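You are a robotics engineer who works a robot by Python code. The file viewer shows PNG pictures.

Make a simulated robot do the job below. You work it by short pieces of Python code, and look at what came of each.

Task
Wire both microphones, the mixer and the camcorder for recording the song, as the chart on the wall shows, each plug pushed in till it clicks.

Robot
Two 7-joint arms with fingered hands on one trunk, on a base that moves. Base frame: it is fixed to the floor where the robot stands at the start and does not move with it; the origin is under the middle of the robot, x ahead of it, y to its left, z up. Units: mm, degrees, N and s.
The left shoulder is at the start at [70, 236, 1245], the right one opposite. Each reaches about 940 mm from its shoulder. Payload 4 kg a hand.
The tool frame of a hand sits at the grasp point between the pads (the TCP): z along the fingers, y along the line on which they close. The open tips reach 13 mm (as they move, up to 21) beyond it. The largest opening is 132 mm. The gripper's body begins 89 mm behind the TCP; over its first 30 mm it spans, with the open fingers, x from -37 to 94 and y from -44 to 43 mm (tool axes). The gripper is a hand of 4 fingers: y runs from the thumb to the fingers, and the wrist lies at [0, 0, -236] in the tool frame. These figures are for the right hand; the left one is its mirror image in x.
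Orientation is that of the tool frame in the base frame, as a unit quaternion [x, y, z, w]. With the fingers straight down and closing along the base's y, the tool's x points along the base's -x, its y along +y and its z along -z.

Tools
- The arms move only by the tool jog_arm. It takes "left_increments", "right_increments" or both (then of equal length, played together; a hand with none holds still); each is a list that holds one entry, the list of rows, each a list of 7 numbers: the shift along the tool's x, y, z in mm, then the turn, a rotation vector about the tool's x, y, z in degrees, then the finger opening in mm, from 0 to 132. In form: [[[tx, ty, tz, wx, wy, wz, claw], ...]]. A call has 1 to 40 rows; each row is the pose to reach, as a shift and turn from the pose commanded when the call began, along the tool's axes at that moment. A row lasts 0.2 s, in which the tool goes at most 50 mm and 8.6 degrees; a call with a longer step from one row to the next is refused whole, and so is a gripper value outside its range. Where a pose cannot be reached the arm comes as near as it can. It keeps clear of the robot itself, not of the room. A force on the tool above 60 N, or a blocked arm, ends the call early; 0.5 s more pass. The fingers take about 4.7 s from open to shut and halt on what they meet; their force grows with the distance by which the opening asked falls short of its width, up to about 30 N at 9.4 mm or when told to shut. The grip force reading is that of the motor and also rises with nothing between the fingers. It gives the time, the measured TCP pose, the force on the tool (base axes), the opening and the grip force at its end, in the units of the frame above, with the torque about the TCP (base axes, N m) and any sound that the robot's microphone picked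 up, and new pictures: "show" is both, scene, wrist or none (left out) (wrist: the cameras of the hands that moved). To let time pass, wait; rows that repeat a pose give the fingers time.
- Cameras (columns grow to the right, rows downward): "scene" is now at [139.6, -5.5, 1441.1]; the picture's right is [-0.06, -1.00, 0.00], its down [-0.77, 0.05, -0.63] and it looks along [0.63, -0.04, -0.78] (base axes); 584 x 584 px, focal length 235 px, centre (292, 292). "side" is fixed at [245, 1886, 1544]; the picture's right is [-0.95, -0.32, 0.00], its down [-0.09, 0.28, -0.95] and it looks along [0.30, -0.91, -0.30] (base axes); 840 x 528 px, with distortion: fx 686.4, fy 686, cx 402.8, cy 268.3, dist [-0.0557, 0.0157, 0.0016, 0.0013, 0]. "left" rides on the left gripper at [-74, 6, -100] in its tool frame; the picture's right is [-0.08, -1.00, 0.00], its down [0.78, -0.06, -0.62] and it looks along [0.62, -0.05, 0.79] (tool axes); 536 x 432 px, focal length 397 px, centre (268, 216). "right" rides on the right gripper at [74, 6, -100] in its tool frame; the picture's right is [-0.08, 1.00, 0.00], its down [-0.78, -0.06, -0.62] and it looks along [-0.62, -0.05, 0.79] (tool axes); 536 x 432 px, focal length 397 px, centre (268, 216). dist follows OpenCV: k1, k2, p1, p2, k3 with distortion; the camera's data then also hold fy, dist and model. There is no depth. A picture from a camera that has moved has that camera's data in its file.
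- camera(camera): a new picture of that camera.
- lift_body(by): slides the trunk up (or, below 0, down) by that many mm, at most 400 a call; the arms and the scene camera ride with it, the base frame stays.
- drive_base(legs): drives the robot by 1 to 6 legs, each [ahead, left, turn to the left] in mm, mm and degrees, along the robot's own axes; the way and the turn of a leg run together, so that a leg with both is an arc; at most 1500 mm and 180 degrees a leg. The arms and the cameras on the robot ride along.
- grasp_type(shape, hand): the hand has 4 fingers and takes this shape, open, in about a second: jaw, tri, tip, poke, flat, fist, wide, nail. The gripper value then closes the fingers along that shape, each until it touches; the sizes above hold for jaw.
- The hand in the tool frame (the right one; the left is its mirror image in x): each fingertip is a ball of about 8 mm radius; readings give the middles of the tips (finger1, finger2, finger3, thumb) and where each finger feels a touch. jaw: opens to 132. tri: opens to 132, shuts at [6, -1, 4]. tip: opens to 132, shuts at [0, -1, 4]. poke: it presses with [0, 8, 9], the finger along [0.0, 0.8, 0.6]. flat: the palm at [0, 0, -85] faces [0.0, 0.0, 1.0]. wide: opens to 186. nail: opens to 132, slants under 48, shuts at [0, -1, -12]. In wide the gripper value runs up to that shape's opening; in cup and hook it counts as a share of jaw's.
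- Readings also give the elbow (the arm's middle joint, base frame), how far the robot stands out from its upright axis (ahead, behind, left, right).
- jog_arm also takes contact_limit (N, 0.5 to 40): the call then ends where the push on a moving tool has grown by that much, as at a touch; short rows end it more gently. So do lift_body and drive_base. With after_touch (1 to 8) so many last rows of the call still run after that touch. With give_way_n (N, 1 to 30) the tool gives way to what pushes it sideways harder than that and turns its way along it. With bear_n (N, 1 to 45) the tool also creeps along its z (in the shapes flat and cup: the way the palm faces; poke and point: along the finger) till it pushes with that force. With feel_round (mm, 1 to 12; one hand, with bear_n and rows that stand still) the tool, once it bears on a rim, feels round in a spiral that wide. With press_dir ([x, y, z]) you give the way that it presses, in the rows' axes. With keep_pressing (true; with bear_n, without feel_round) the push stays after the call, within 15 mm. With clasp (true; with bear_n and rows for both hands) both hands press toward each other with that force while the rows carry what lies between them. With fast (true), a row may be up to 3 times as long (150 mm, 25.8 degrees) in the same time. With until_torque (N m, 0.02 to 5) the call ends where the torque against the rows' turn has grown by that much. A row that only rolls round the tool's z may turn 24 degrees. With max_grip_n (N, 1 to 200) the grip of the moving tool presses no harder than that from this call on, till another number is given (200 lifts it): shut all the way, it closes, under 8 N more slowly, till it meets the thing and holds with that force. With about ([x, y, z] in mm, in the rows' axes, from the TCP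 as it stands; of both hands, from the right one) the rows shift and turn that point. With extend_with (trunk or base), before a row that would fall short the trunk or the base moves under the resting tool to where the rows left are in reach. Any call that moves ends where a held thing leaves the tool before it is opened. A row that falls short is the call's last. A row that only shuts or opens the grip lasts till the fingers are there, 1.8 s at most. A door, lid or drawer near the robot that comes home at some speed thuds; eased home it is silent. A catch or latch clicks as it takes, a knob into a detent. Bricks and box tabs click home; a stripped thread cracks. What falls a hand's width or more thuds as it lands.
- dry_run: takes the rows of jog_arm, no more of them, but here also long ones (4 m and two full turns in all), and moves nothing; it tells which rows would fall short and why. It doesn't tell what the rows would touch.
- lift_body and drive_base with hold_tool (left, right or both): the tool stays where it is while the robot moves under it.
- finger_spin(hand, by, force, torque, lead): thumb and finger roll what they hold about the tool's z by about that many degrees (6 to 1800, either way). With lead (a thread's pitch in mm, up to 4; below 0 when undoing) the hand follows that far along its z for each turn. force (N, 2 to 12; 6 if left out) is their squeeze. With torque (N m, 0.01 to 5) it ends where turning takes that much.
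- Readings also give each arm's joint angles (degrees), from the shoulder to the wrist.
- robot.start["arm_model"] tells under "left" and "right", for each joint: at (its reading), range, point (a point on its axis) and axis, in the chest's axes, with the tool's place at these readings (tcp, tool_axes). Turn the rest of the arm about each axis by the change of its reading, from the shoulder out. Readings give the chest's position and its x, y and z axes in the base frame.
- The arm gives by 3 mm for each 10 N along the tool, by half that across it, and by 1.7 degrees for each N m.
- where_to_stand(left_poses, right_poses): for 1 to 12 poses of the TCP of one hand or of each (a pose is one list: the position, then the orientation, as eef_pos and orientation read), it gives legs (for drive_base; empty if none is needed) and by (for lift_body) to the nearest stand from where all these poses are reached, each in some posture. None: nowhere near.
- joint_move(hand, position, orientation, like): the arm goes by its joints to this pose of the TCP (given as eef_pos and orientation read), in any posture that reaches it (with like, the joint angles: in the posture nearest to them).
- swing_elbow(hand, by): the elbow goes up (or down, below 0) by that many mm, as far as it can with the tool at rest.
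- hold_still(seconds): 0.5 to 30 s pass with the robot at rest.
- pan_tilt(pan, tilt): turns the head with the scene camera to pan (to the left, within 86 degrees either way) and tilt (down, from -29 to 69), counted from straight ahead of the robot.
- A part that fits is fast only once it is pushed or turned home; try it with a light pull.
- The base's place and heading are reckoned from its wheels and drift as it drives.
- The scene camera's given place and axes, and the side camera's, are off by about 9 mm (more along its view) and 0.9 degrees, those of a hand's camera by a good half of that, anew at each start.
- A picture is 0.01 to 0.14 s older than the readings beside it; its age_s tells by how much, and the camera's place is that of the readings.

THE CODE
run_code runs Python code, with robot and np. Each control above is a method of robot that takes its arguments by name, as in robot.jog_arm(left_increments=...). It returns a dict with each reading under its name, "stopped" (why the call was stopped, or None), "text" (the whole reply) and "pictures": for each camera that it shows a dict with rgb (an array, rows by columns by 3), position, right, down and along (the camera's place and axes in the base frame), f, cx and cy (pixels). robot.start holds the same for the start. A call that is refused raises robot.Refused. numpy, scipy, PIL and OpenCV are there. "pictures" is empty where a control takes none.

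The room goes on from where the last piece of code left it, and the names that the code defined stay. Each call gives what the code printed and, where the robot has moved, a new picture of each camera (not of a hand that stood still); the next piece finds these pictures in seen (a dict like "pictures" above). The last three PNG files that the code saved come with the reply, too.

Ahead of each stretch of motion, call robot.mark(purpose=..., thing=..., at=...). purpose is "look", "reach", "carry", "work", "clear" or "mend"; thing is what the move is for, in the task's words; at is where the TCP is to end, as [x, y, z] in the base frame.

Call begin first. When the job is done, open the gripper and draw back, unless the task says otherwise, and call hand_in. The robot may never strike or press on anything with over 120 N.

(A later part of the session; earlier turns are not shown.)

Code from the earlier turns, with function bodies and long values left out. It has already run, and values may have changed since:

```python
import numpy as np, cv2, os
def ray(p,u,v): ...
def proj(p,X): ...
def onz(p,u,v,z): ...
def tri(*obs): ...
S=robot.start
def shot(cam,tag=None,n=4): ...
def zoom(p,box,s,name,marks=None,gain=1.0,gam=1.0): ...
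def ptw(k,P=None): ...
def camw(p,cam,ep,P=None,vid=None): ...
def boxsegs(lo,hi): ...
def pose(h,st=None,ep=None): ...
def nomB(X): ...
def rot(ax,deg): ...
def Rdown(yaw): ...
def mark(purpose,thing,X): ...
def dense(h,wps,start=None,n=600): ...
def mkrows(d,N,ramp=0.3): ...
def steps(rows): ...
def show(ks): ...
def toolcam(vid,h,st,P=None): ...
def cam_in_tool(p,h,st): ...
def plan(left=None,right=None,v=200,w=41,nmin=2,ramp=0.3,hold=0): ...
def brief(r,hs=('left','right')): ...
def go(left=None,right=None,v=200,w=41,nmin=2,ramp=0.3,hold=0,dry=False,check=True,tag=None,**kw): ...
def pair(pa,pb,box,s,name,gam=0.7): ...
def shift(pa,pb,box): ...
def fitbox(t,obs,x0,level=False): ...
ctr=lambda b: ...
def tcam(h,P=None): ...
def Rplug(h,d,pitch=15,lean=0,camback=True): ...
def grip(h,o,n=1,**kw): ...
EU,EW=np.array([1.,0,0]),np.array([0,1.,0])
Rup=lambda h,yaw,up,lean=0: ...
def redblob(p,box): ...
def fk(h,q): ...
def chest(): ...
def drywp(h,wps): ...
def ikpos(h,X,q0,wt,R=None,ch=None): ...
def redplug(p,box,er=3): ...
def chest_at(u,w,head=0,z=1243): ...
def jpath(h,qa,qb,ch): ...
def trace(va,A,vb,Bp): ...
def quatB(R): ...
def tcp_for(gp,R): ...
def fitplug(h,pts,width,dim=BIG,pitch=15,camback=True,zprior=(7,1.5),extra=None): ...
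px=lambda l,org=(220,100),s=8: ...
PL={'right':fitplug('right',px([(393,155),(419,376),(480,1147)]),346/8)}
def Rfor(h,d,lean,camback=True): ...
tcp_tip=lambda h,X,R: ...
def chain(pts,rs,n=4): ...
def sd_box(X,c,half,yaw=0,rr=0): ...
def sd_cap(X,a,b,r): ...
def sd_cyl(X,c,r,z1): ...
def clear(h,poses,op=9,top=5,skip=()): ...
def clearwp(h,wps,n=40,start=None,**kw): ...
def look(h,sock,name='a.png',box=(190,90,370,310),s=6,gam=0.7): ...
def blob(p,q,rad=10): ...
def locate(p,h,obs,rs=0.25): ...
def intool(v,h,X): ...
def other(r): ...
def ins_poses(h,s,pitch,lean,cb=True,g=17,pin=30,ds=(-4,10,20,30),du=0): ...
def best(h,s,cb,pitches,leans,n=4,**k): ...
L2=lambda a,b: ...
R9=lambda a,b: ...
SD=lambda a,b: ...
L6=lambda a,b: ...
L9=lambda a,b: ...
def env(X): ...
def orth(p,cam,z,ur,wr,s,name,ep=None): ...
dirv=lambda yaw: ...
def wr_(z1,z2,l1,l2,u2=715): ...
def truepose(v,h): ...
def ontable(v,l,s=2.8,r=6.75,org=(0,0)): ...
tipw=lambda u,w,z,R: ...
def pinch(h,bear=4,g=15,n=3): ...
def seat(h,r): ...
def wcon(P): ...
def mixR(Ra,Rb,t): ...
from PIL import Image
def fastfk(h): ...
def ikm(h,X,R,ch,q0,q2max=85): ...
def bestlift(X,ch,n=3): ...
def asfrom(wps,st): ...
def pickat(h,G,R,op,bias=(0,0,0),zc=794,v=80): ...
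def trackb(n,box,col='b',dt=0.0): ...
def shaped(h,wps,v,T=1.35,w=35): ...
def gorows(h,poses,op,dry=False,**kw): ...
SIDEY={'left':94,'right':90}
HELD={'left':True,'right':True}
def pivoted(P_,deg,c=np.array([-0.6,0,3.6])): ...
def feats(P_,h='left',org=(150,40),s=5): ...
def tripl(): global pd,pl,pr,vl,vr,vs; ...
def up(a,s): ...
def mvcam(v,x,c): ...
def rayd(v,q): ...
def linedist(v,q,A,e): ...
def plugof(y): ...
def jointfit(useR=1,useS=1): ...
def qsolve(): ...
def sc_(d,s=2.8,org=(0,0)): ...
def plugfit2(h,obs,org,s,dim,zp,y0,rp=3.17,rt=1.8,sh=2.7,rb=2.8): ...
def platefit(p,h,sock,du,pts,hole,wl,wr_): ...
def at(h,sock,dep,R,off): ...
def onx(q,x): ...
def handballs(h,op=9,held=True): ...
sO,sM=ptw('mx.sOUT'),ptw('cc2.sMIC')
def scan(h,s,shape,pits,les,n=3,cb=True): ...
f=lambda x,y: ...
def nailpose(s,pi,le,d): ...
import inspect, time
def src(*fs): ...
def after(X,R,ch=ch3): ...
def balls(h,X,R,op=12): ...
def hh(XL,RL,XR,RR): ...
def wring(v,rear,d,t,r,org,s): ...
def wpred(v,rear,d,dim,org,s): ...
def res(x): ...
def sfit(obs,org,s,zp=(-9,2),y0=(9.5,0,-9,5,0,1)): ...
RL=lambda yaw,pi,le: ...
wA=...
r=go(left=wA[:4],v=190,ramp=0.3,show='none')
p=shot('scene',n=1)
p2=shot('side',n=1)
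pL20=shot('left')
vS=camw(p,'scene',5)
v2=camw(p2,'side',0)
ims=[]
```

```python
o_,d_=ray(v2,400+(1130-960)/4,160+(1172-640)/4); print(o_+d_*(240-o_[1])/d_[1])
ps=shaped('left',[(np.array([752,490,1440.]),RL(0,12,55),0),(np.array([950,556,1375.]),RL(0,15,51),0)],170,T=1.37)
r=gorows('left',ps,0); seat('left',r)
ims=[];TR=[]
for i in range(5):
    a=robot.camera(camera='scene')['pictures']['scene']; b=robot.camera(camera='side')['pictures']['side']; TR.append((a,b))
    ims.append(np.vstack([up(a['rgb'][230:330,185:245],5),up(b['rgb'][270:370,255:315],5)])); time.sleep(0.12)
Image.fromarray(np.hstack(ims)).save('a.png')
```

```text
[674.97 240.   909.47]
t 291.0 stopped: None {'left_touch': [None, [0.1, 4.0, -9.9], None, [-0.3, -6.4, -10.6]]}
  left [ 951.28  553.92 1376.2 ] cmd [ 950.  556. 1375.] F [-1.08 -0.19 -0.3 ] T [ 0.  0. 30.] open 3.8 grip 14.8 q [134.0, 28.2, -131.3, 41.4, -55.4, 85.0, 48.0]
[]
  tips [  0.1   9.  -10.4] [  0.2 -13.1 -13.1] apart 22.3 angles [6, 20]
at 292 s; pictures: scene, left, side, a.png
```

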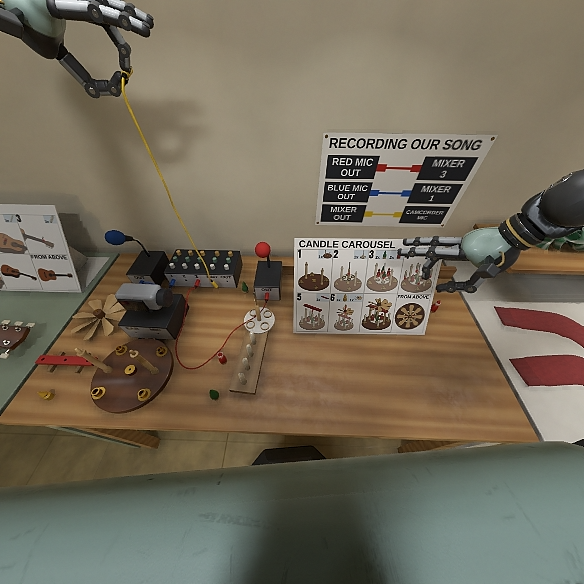

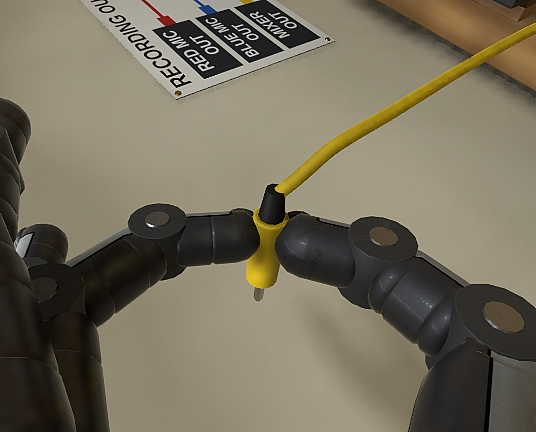

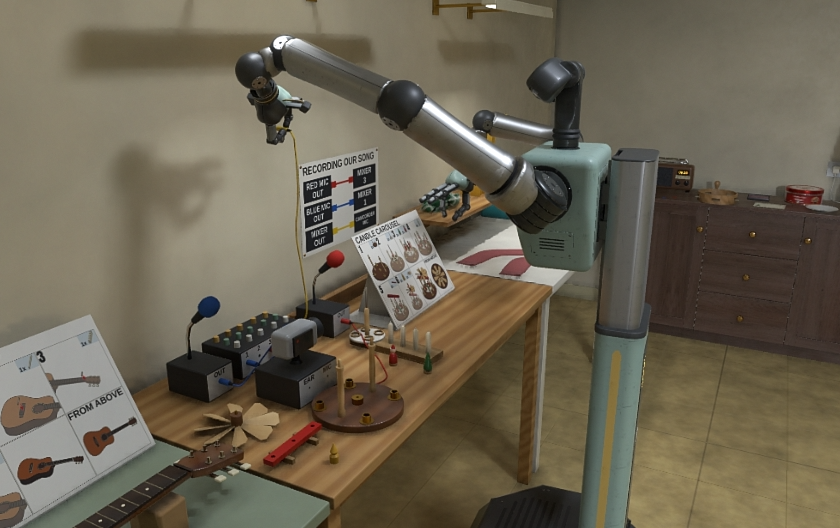

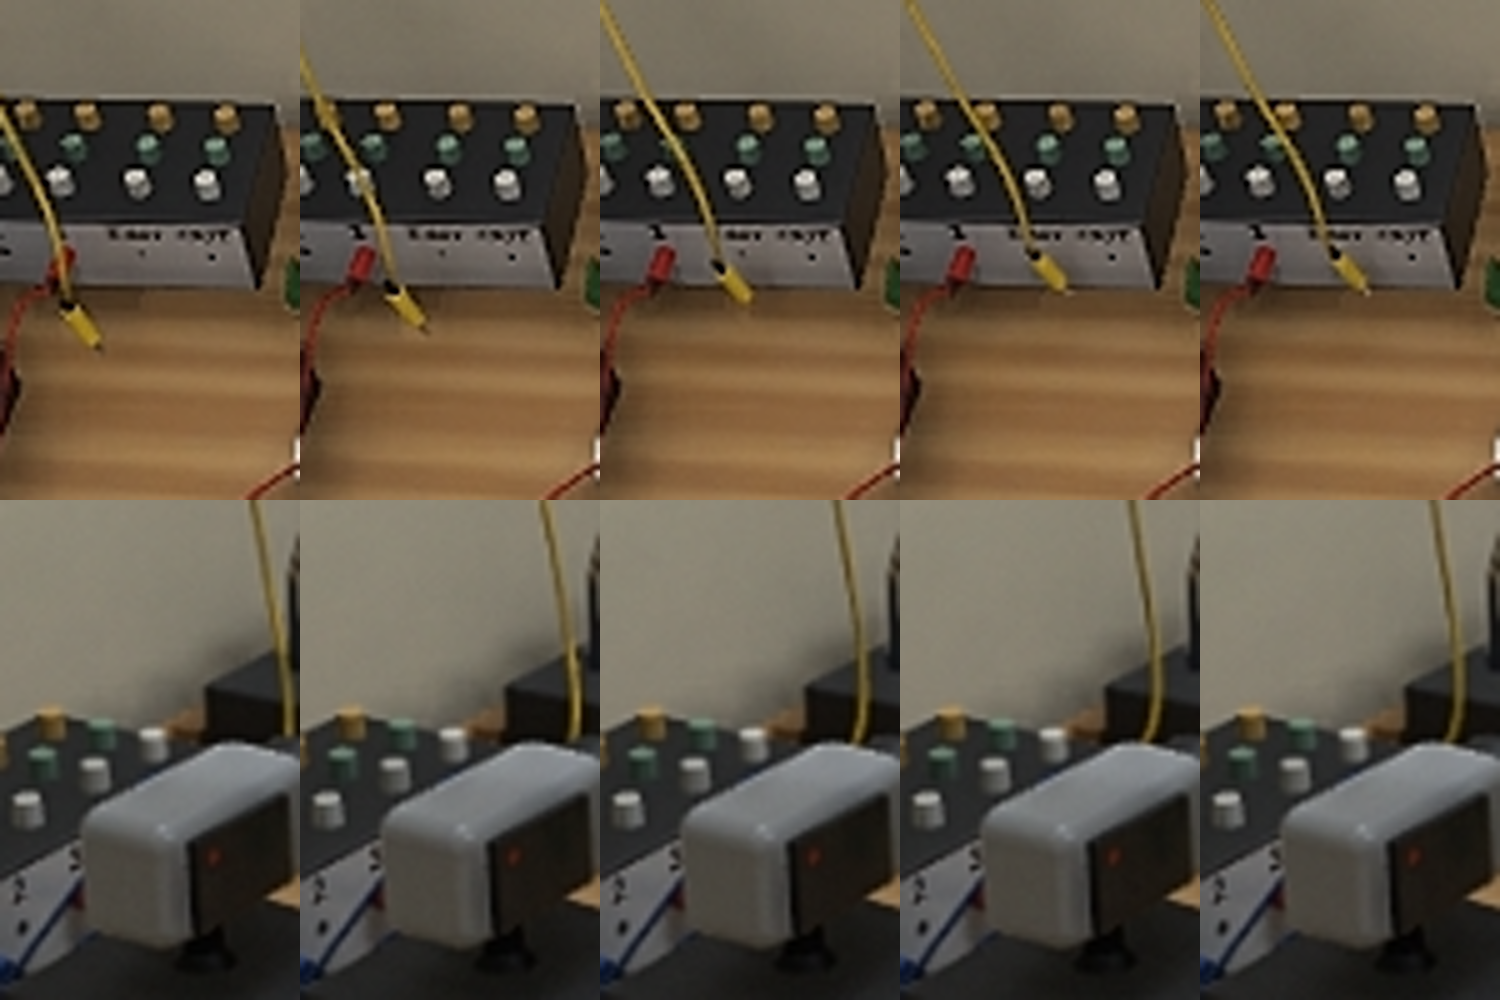

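```python
vS=camw(TR[0][0],'scene',5)
print(onz(vS,205.3,299.8,845),onz(vS,218.7,288.8,845))
def ytip(n,box=(195,275,230,315),dt=0.1):
    out=[]
    for i in range(n):
        a=robot.camera(camera='scene')['pictures']['scene']['rgb'][box[1]:box[3],box[0]:box[2]].astype(float)
        m=cv2.GaussianBlur(np.clip(a[...,1]-a[...,2]-55,0,None),(0,0),1.5); y,x=np.unravel_index(m.argmax(),m.shape); out.append(onz(vS,x+box[0]+.5,y+box[1]+.5,872)[:2]); time.sleep(dt)
    return np.array(out)
t_=ytip(14); print(t_.round().tolist())
SIDEY['left']=80; HELD['left']=True
PL['left']=sfit({'bootTop':239,'rearL':442,'rearR':697,'rearY':481,'frontBot':973,'frontL':390,'frontR':611,'tipBot':1064,'tipX':476},(190,150),7,zp=(-8.2,1))
for le in(20,22,24,26,28,30):
    R=Rfor('left',dirv(-1.2),le); print(le,clear('left',[(tcp_tip('left',sM+d*EU,R),R) for d in(-6,0,6,13)],op=8,top=5,skip=('cc',)),)
HELD['left']=False
for le in(20,24,28):
    R=Rfor('left',dirv(-1.2),le); print(le,clear('left',[(tcp_tip('left',sM+d*EU,R),R) for d in(13,)],op=17,top=5),)
```

```text
[880.82 559.32 845.  ] [928.76 526.66 845.  ]
[[907.0, 538.0], [915.0, 534.0], [920.0, 532.0], [920.0, 535.0], [915.0, 537.0], [907.0, 545.0], [894.0, 551.0], [885.0, 559.0], [881.0, 561.0], [881.0, 561.0], [885.0, 555.0], [894.0, 548.0], [902.0, 541.0], [915.0, 537.0]]
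plug [ 7.82 -0.65 -8.23  4.29  1.97] res [ 0.1  0.3 -0.3 -0.6  0.6  0.1 -0.2 -0.4  0.1 -0. ]
20 [(5.1, 'cambody', 'palm', 3), (5.1, 'cups', 'held', 0), (10.3, 'carousel', 'thumb', 0), (22.5, 'post2', 'cam', 3), (27.3, 'table', 'thumb', 0)]
22 [(5.1, 'cambody', 'palm', 3), (5.1, 'cups', 'held', 0), (9.1, 'carousel', 'thumb', 0), (25.7, 'post2', 'cam', 3), (26.1, 'table', 'thumb', 0)]
24 [(5.1, 'cambody', 'palm', 3), (5.1, 'cups', 'held', 0), (8.0, 'carousel', 'thumb', 0), (25.0, 'table', 'thumb', 0), (26.4, 'post2', 'side+1', 0)]
26 [(5.1, 'cambody', 'palm', 3), (5.1, 'cups', 'held', 0), (6.8, 'carousel', 'thumb', 0), (23.8, 'table', 'thumb', 0), (26.7, 'post2', 'side+1', 0)]
28 [(5.1, 'cambody', 'palm', 3), (5.1, 'cups', 'held', 0), (5.7, 'carousel', 'thumb', 0), (22.7, 'table', 'thumb', 0), (27.2, 'post2', 'side+1', 0)]
30 [(4.6, 'carousel', 'thumb', 0), (5.1, 'cambody', 'palm', 3), (5.1, 'cups', 'held', 0), (21.6, 'table', 'thumb', 0), (27.7, 'post2', 'side+1', 0)]
20 [(5.1, 'cambody', 'palm', 0), (8.8, 'carousel', 'thumb', 0), (9.6, 'cc', 'finger', 0), (16.6, 'cups', 'finger', 0), (22.5, 'post2', 'cam', 0)]
24 [(5.1, 'cambody', 'palm', 0), (6.2, 'carousel', 'thumb', 0), (9.6, 'cc', 'finger', 0), (17.3, 'cups', 'finger', 0), (23.2, 'table', 'thumb', 0)]
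28 [(3.6, 'carousel', 'thumb', 0), (5.1, 'cambody', 'palm', 0), (9.6, 'cc', 'finger', 0), (18.1, 'cups', 'finger', 0), (20.6, 'table', 'thumb', 0)]
at 296 s; pictures: none, as the robot has not moved
```

```python
RM=Rfor('left',dirv(-1.2),22); XM=tcp_tip('left',sM-6*EU,RM); print(XM)
wB=[(np.array([964,562,1322.]),RL(0,15,49),0),(np.array([925,561,1296.]),RL(0,14,47),0),(np.array([860,559,1234.]),RL(0,12,42),0),(np.array([740,557,1115.]),RL(0,5,32),0),(np.array([640,565,1008.]),RL(0,-3,22),0),(np.array([690,588,955.]),RL(0,1,22),0),(np.array([730,622,905.]),RM,0),(np.array([729,665,860.]),RM,0),(XM+[-1,0,14],RM,0)]
HELD['left']=True
print(clearwp('left',wB,n=150,op=8,top=6)); print(drywp('left',wB))
a=plan(left=wB,v=150,ramp=0.15); print(len(a['left_increments'][0]))
t_=ytip(14); print(t_.round().tolist())
```

```text
[730.95 674.73 812.67]
[(6.5, 'cc', 'held', 149), (15.4, 'cups', 'held', 149), (23.1, 'carousel', 'thumb', 149), (24.4, 'post2', 'side+1', 145), (25.1, 'cambody', 'palm', 149), (39.8, 'post1', 'palm', 149)]
['every row is in reach']
29
[[898.0, 549.0], [898.0, 549.0], [898.0, 549.0], [898.0, 549.0], [898.0, 549.0], [898.0, 549.0], [898.0, 549.0], [898.0, 549.0], [898.0, 549.0], [898.0, 549.0], [898.0, 549.0], [898.0, 549.0], [898.0, 549.0], [898.0, 549.0]]
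at 297 s; pictures: scene, side
```

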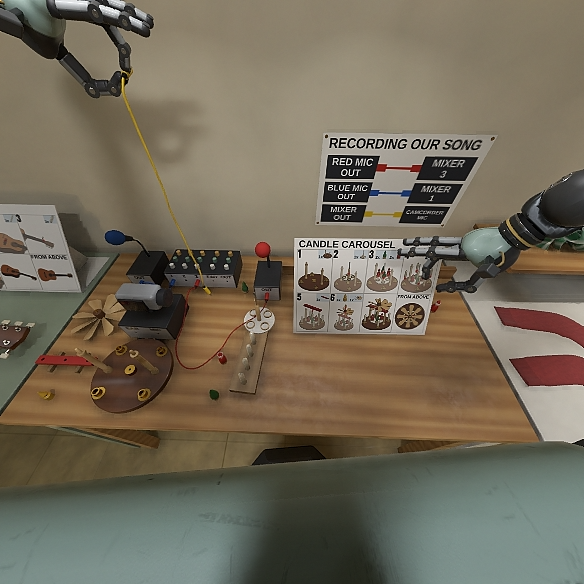

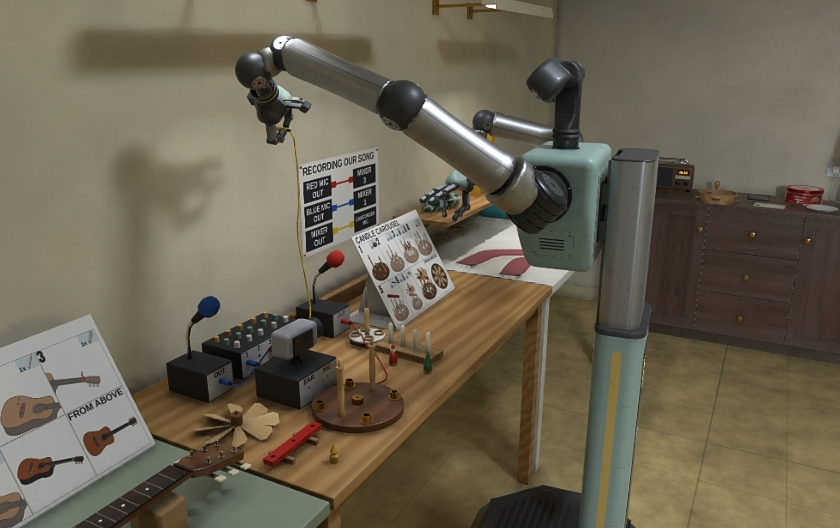

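```python
r=go(left=wB[:4],v=130,ramp=0.35,show='none'); other(r); seat('left',r)
p=shot('scene',n=2); zoom(p,(110,240,290,420),6,'a.png',gam=0.8)
p2=shot('side',n=2); zoom(p2,(240,200,480,440),4,'b.png',gam=0.8)
pL21=shot('left'); zoom(pL21,(0,0,536,432),2.8,'c.png',gam=0.7)
```

```text
t 301.8 stopped: None {'left_touch': [None, [0.3, 3.6, -9.3], None, [-0.9, -6.4, -9.5]]}
  left [ 741.77  555.07 1116.7 ] cmd [ 740.  557. 1115.] F [-0.25  0.26  0.3 ] T [-23.  16.  40.] open 3.9 grip 15.0 q [133.5, 67.9, -118.5, 112.4, -68.0, 39.8, 49.6]
[]
  tips [  0.1   9.  -10.4] [  0.2 -13.1 -13.1] apart 22.3 angles [12, 28]
at 302 s; pictures: scene, left, side, a.png, b.png, c.png
```

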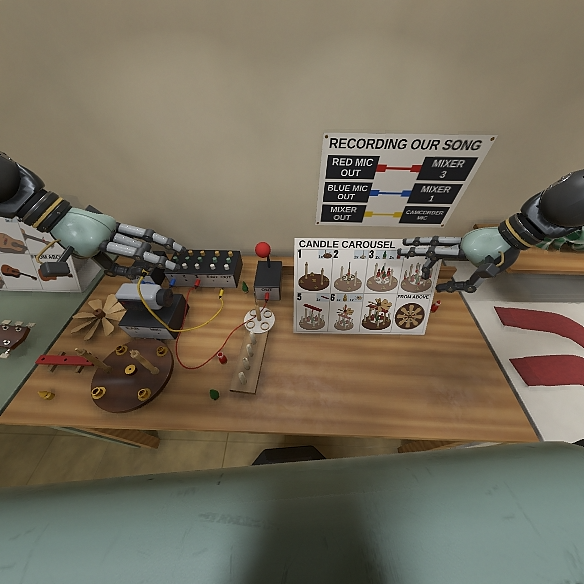

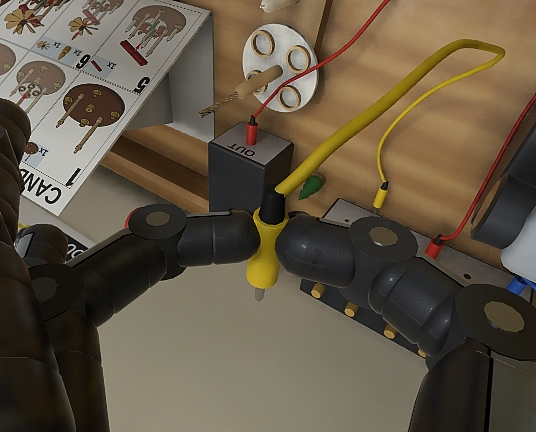

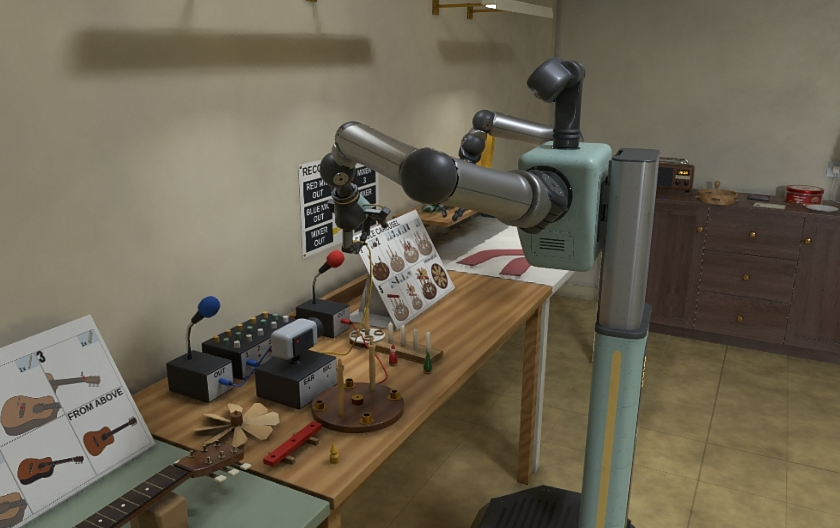

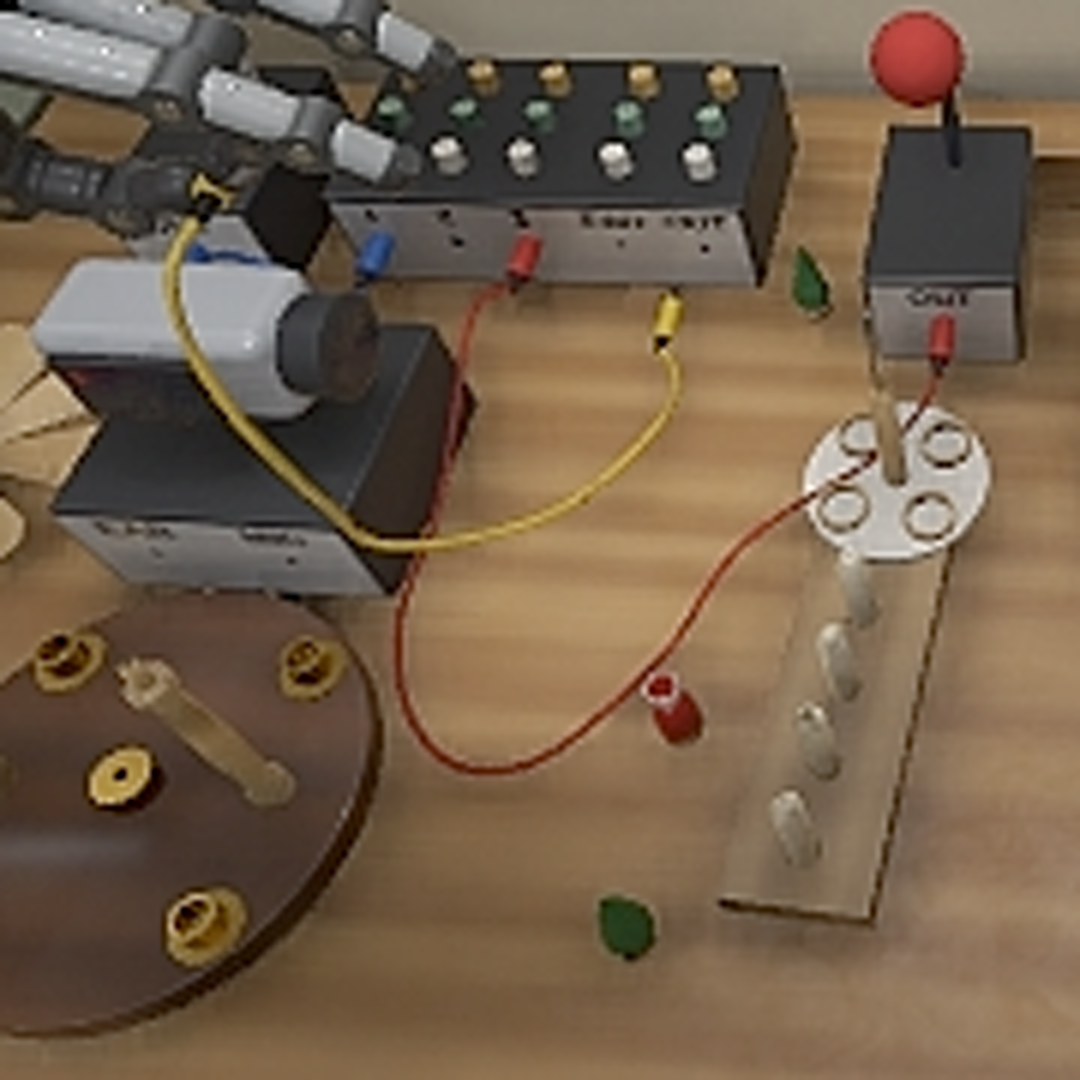

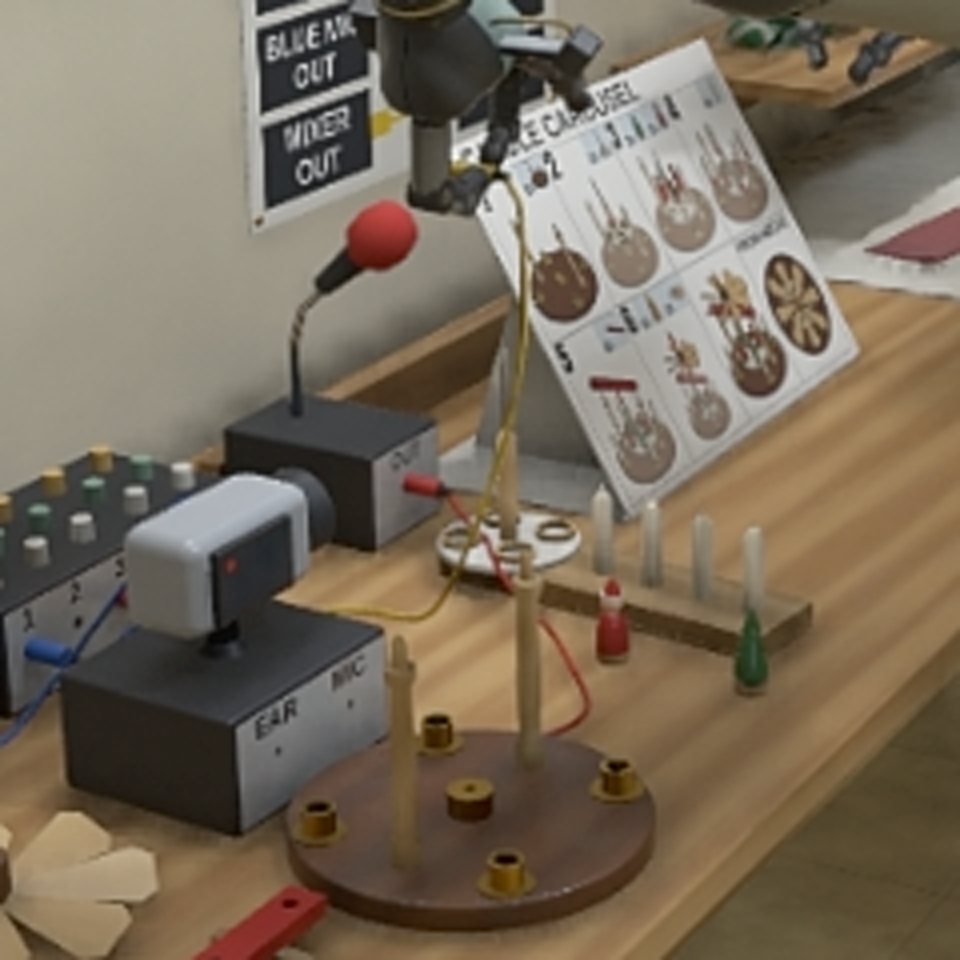

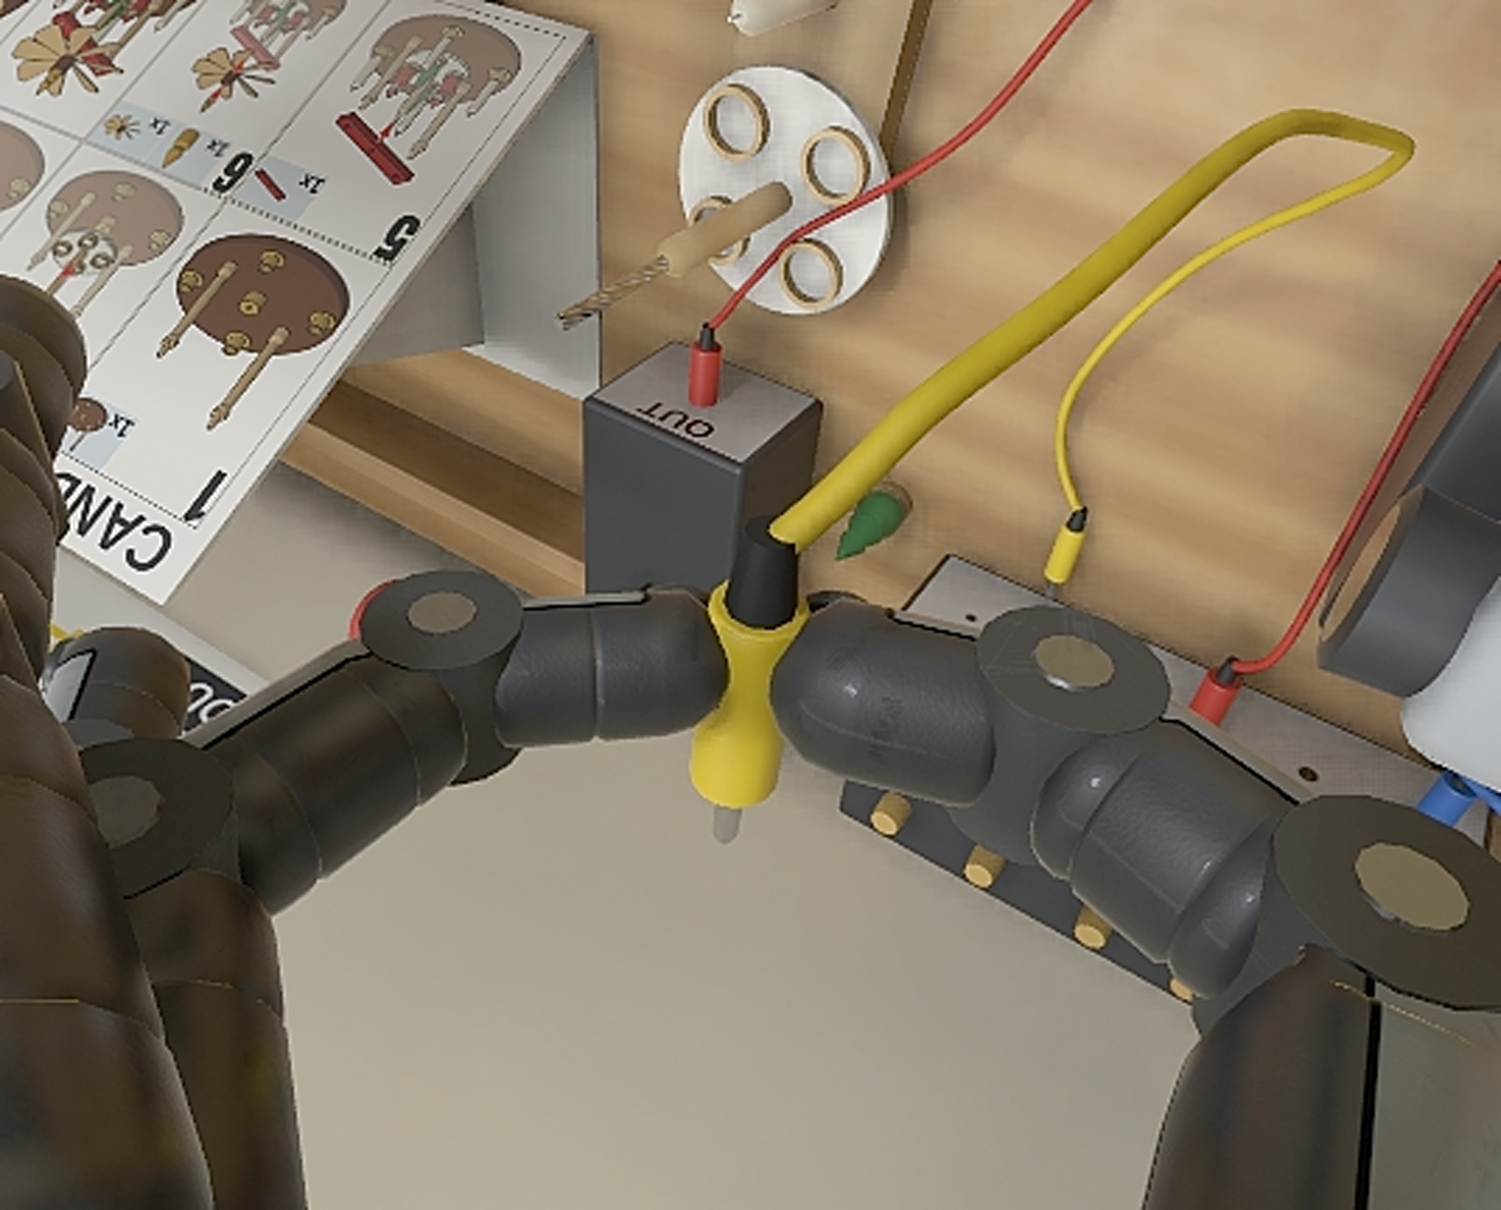

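```python
v=camw(pL21,'left',5); ontable(v,[(1081,510),(1073,533),(1050,600)],2.8,5.4); print(proj(v,sO)*2.8,proj(v,ptw('tree2'))*2.8,proj(v,ptw('mx.FRb'))*2.8)
vS=camw(p,'scene',5); ontable(vS,[(661,348),(665,333),(675,284)],6,5.4,(110,240))
q=np.array(S['left_joint angles'])
for X,R in(([635,572,1160],RL(0,-3,36)),([635,572,1160],RL(0,-8,40)),([645,572,1175],RL(0,-5,42))):
    m,q_=ikm('left',X,R,chest(),q); print(X,round(m),q_.round())
```

```text
[[935.33 538.24 787.61]
 [948.02 538.43 787.61]
 [987.65 539.18 787.61]] [12.7  39.63] yaw 1.0
[972.21 613.21] [837.23 555.01] [949.21 545.17]
[[933.75 536.7  787.61]
 [945.2  536.88 787.61]
 [983.97 539.41 787.61]] [11.45 38.85] yaw 3.1
[635, 572, 1160] 7 [ 163.   74. -140.  120.  -77.   55.   45.]
[635, 572, 1160] 7 [ 158.   71. -140.  115.  -77.   61.   39.]
[645, 572, 1175] 8 [ 159.   73. -139.  114.  -76.   61.   41.]
at 302 s; pictures: none, as the robot has not moved
```

```python
wC=[(np.array([640,568,1180.]),RL(0,-4,40),0)]
print(drywp('left',wC+wB[4:]))
r=go(left=wC,v=90,ramp=0.4,show='none'); other(r); seat('left',r)
p=shot('scene',n=2); zoom(p,(110,240,290,420),6,'a.png',gam=0.8)
p2=shot('side',n=2); zoom(p2,(240,200,480,440),4,'b.png',gam=0.8)
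pL22=shot('left'); zoom(pL22,(0,0,536,432),2.8,'c.png',gam=0.7)
```

```text
['every row is in reach']
t 304.1 stopped: None {'left_touch': [None, [0.6, 4.7, -9.4], None, [0.0, -5.5, -10.3]]}
  left [ 641.07  566.61 1181.6 ] cmd [ 640.  568. 1180.] F [-0.81 -0.55 -0.3 ] T [ 15. -28.  10.] open 3.9 grip 14.8 q [146.8, 76.3, -119.2, 116.3, -84.4, 57.2, 42.9]
[]
  tips [  0.1   9.  -10.4] [  0.2 -13.1 -13.1] apart 22.3 angles [13, 20]
at 305 s; pictures: scene, left, side, a.png, b.png, c.png
```

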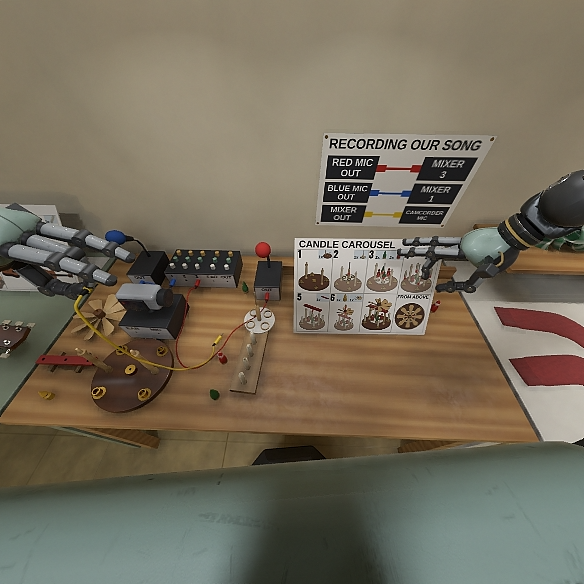

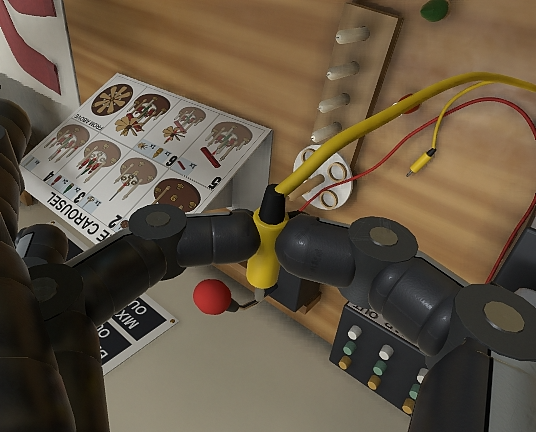

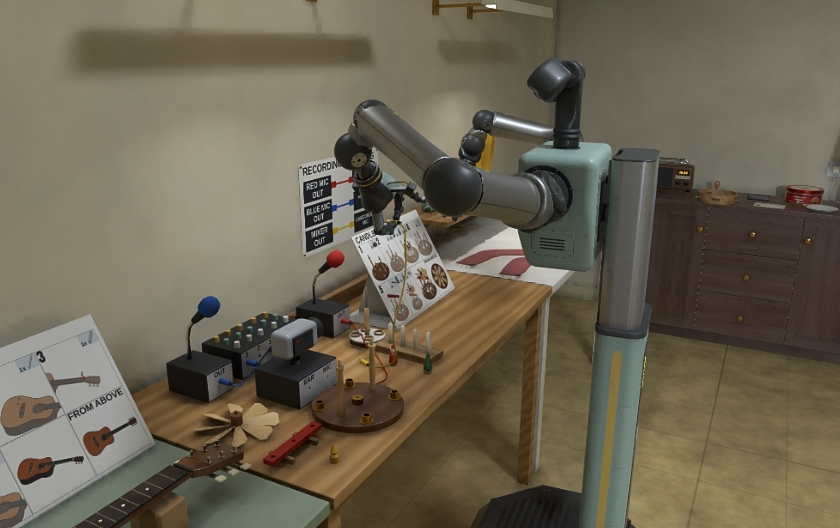

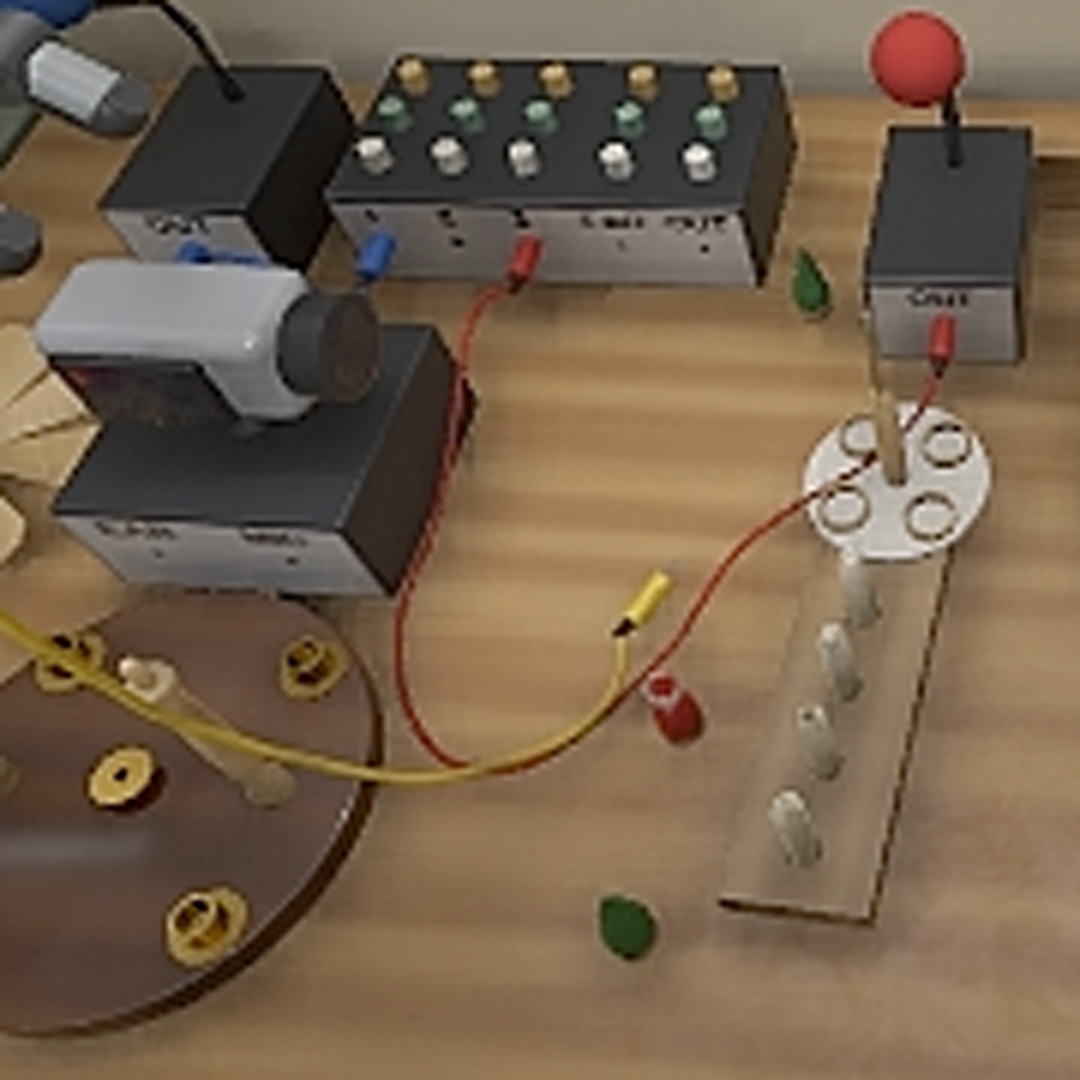

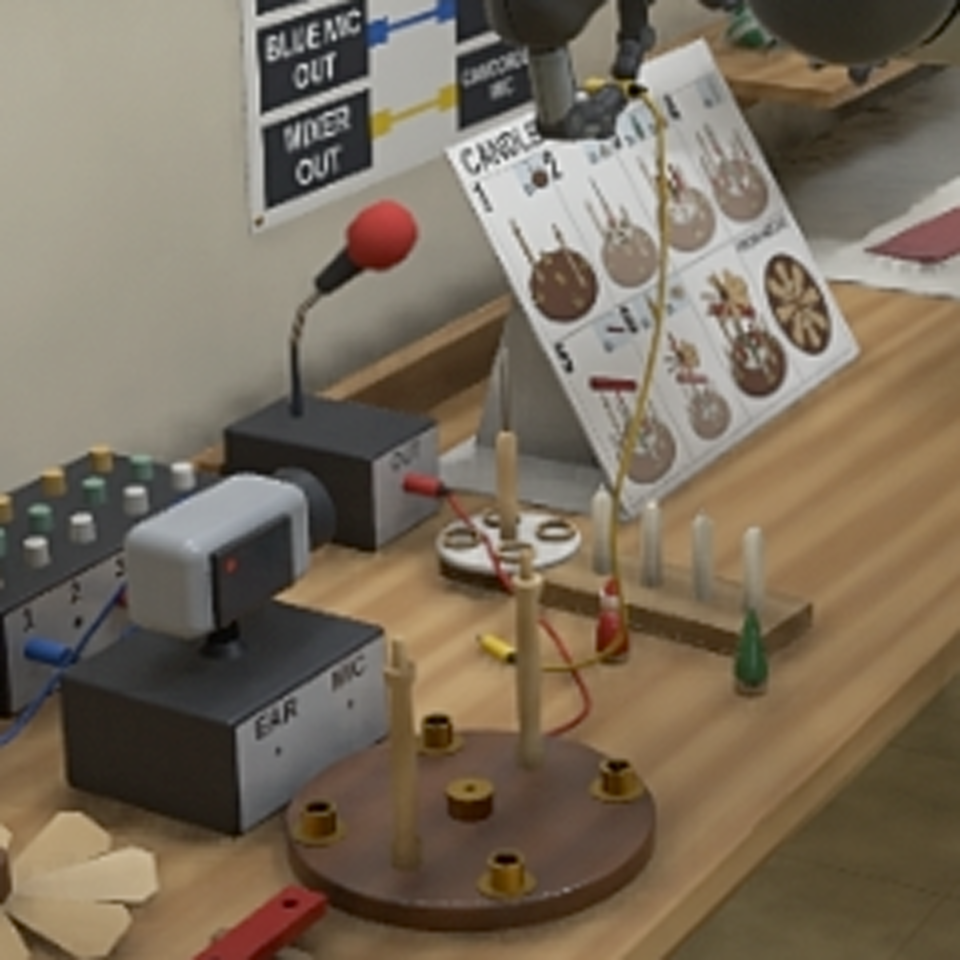

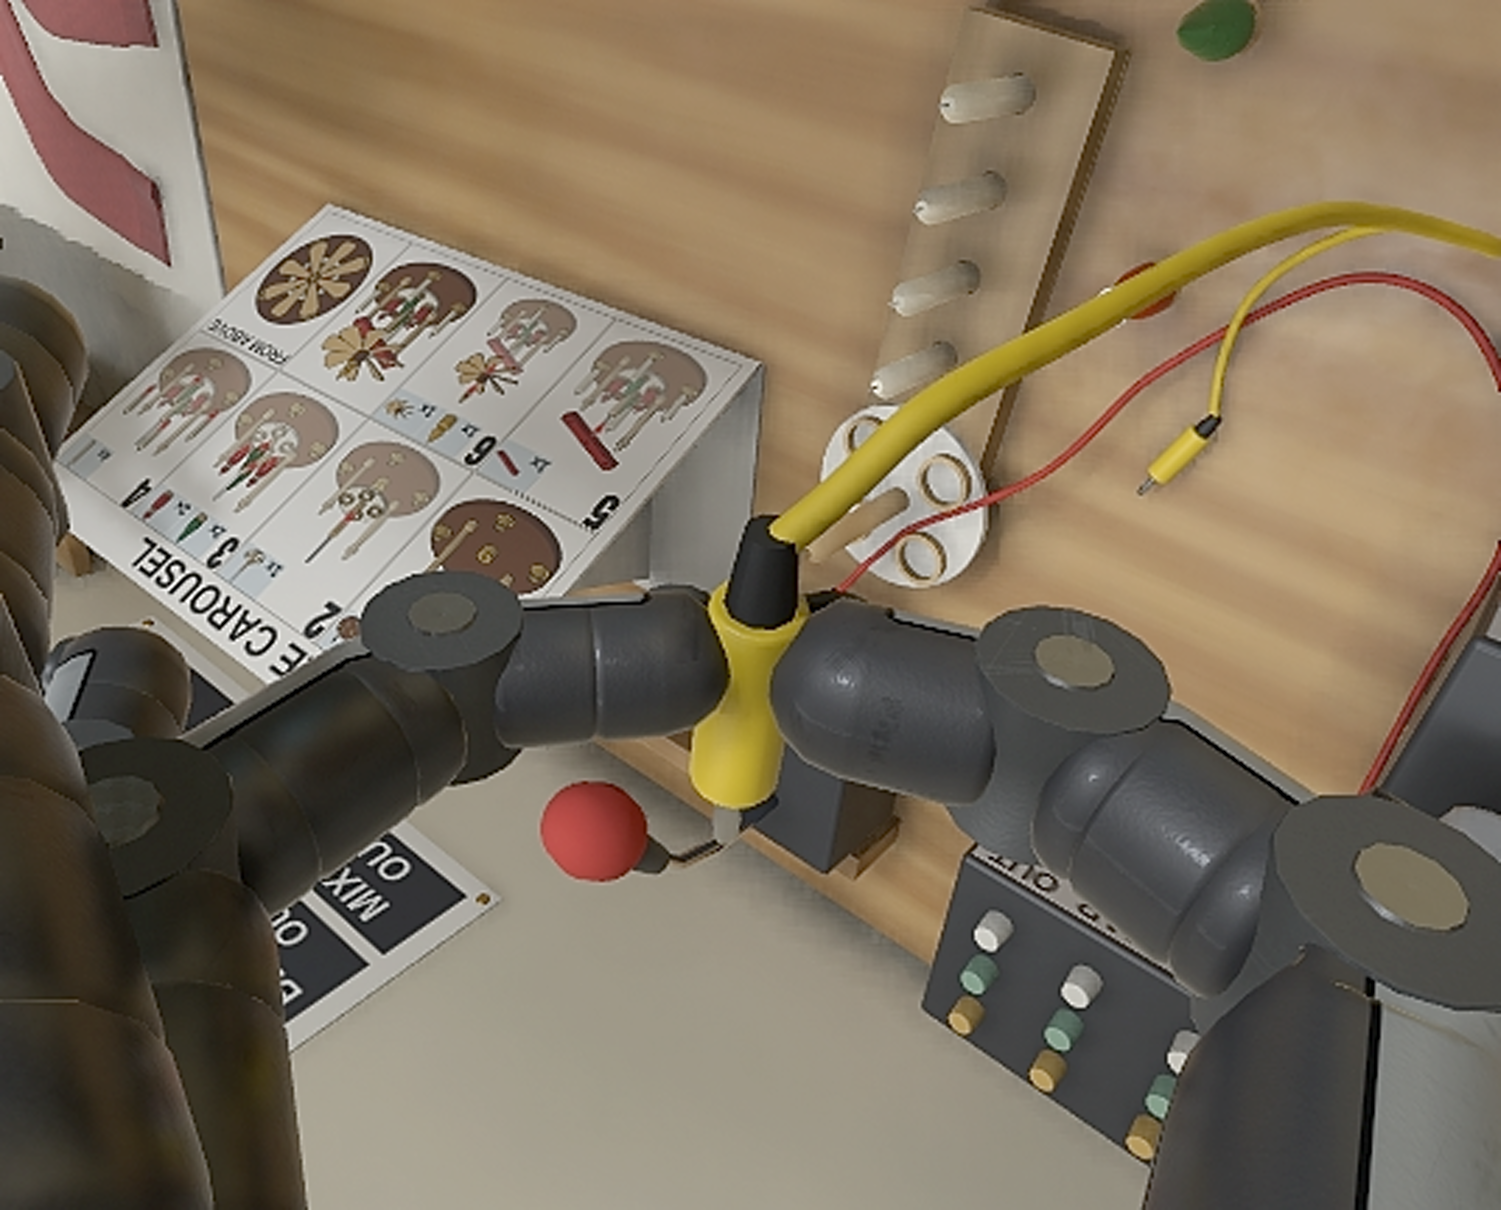

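```python
v=camw(pL22,'left',5); ontable(v,[(1214,420),(1199,436),(1139,494)],2.8,5.4)
mark('mend','yellow lead',[740,575,1160])
ps=shaped('left',[(np.array([815,535,1300.]),RL(0,10,48),0),(np.array([832,532,1345.]),RL(0,12,50),0),(np.array([908,582,1350.]),RL(0,14,50),0)],130,T=1.4)
r=gorows('left',ps,0); seat('left',r)
ims=[];TR=[]
for i in range(6):
    a=robot.camera(camera='scene')['pictures']['scene']; b=robot.camera(camera='side')['pictures']['side']; TR.append((a,b))
    ims.append(np.vstack([up(a['rgb'][250:360,175:235],4),up(b['rgb'][260:370,290:350],4)])); time.sleep(0.15)
Image.fromarray(np.hstack(ims)).save('a.png')
```

```text
[[750.41 514.66 787.61]
 [759.36 510.88 787.61]
 [795.08 493.79 787.61]] [ 9.72 39.6 ] yaw -25.0
t 309.1 stopped: None {'left_touch': [None, [0.6, 3.6, -9.7], None, [0.4, -5.8, -9.9]]}
  left [ 909.24  578.   1349.3 ] cmd [ 908.  582. 1350.] F [-0.53  1.23  0.3 ] T [ 20.   4. -30.] open 3.9 grip 15.3 q [138.1, 37.5, -129.5, 54.9, -60.8, 78.6, 43.4]
[]
  tips [  0.1   9.  -10.4] [  0.2 -13.1 -13.1] apart 22.3 angles [7, 24]
at 310 s; pictures: scene, left, side, a.png
```

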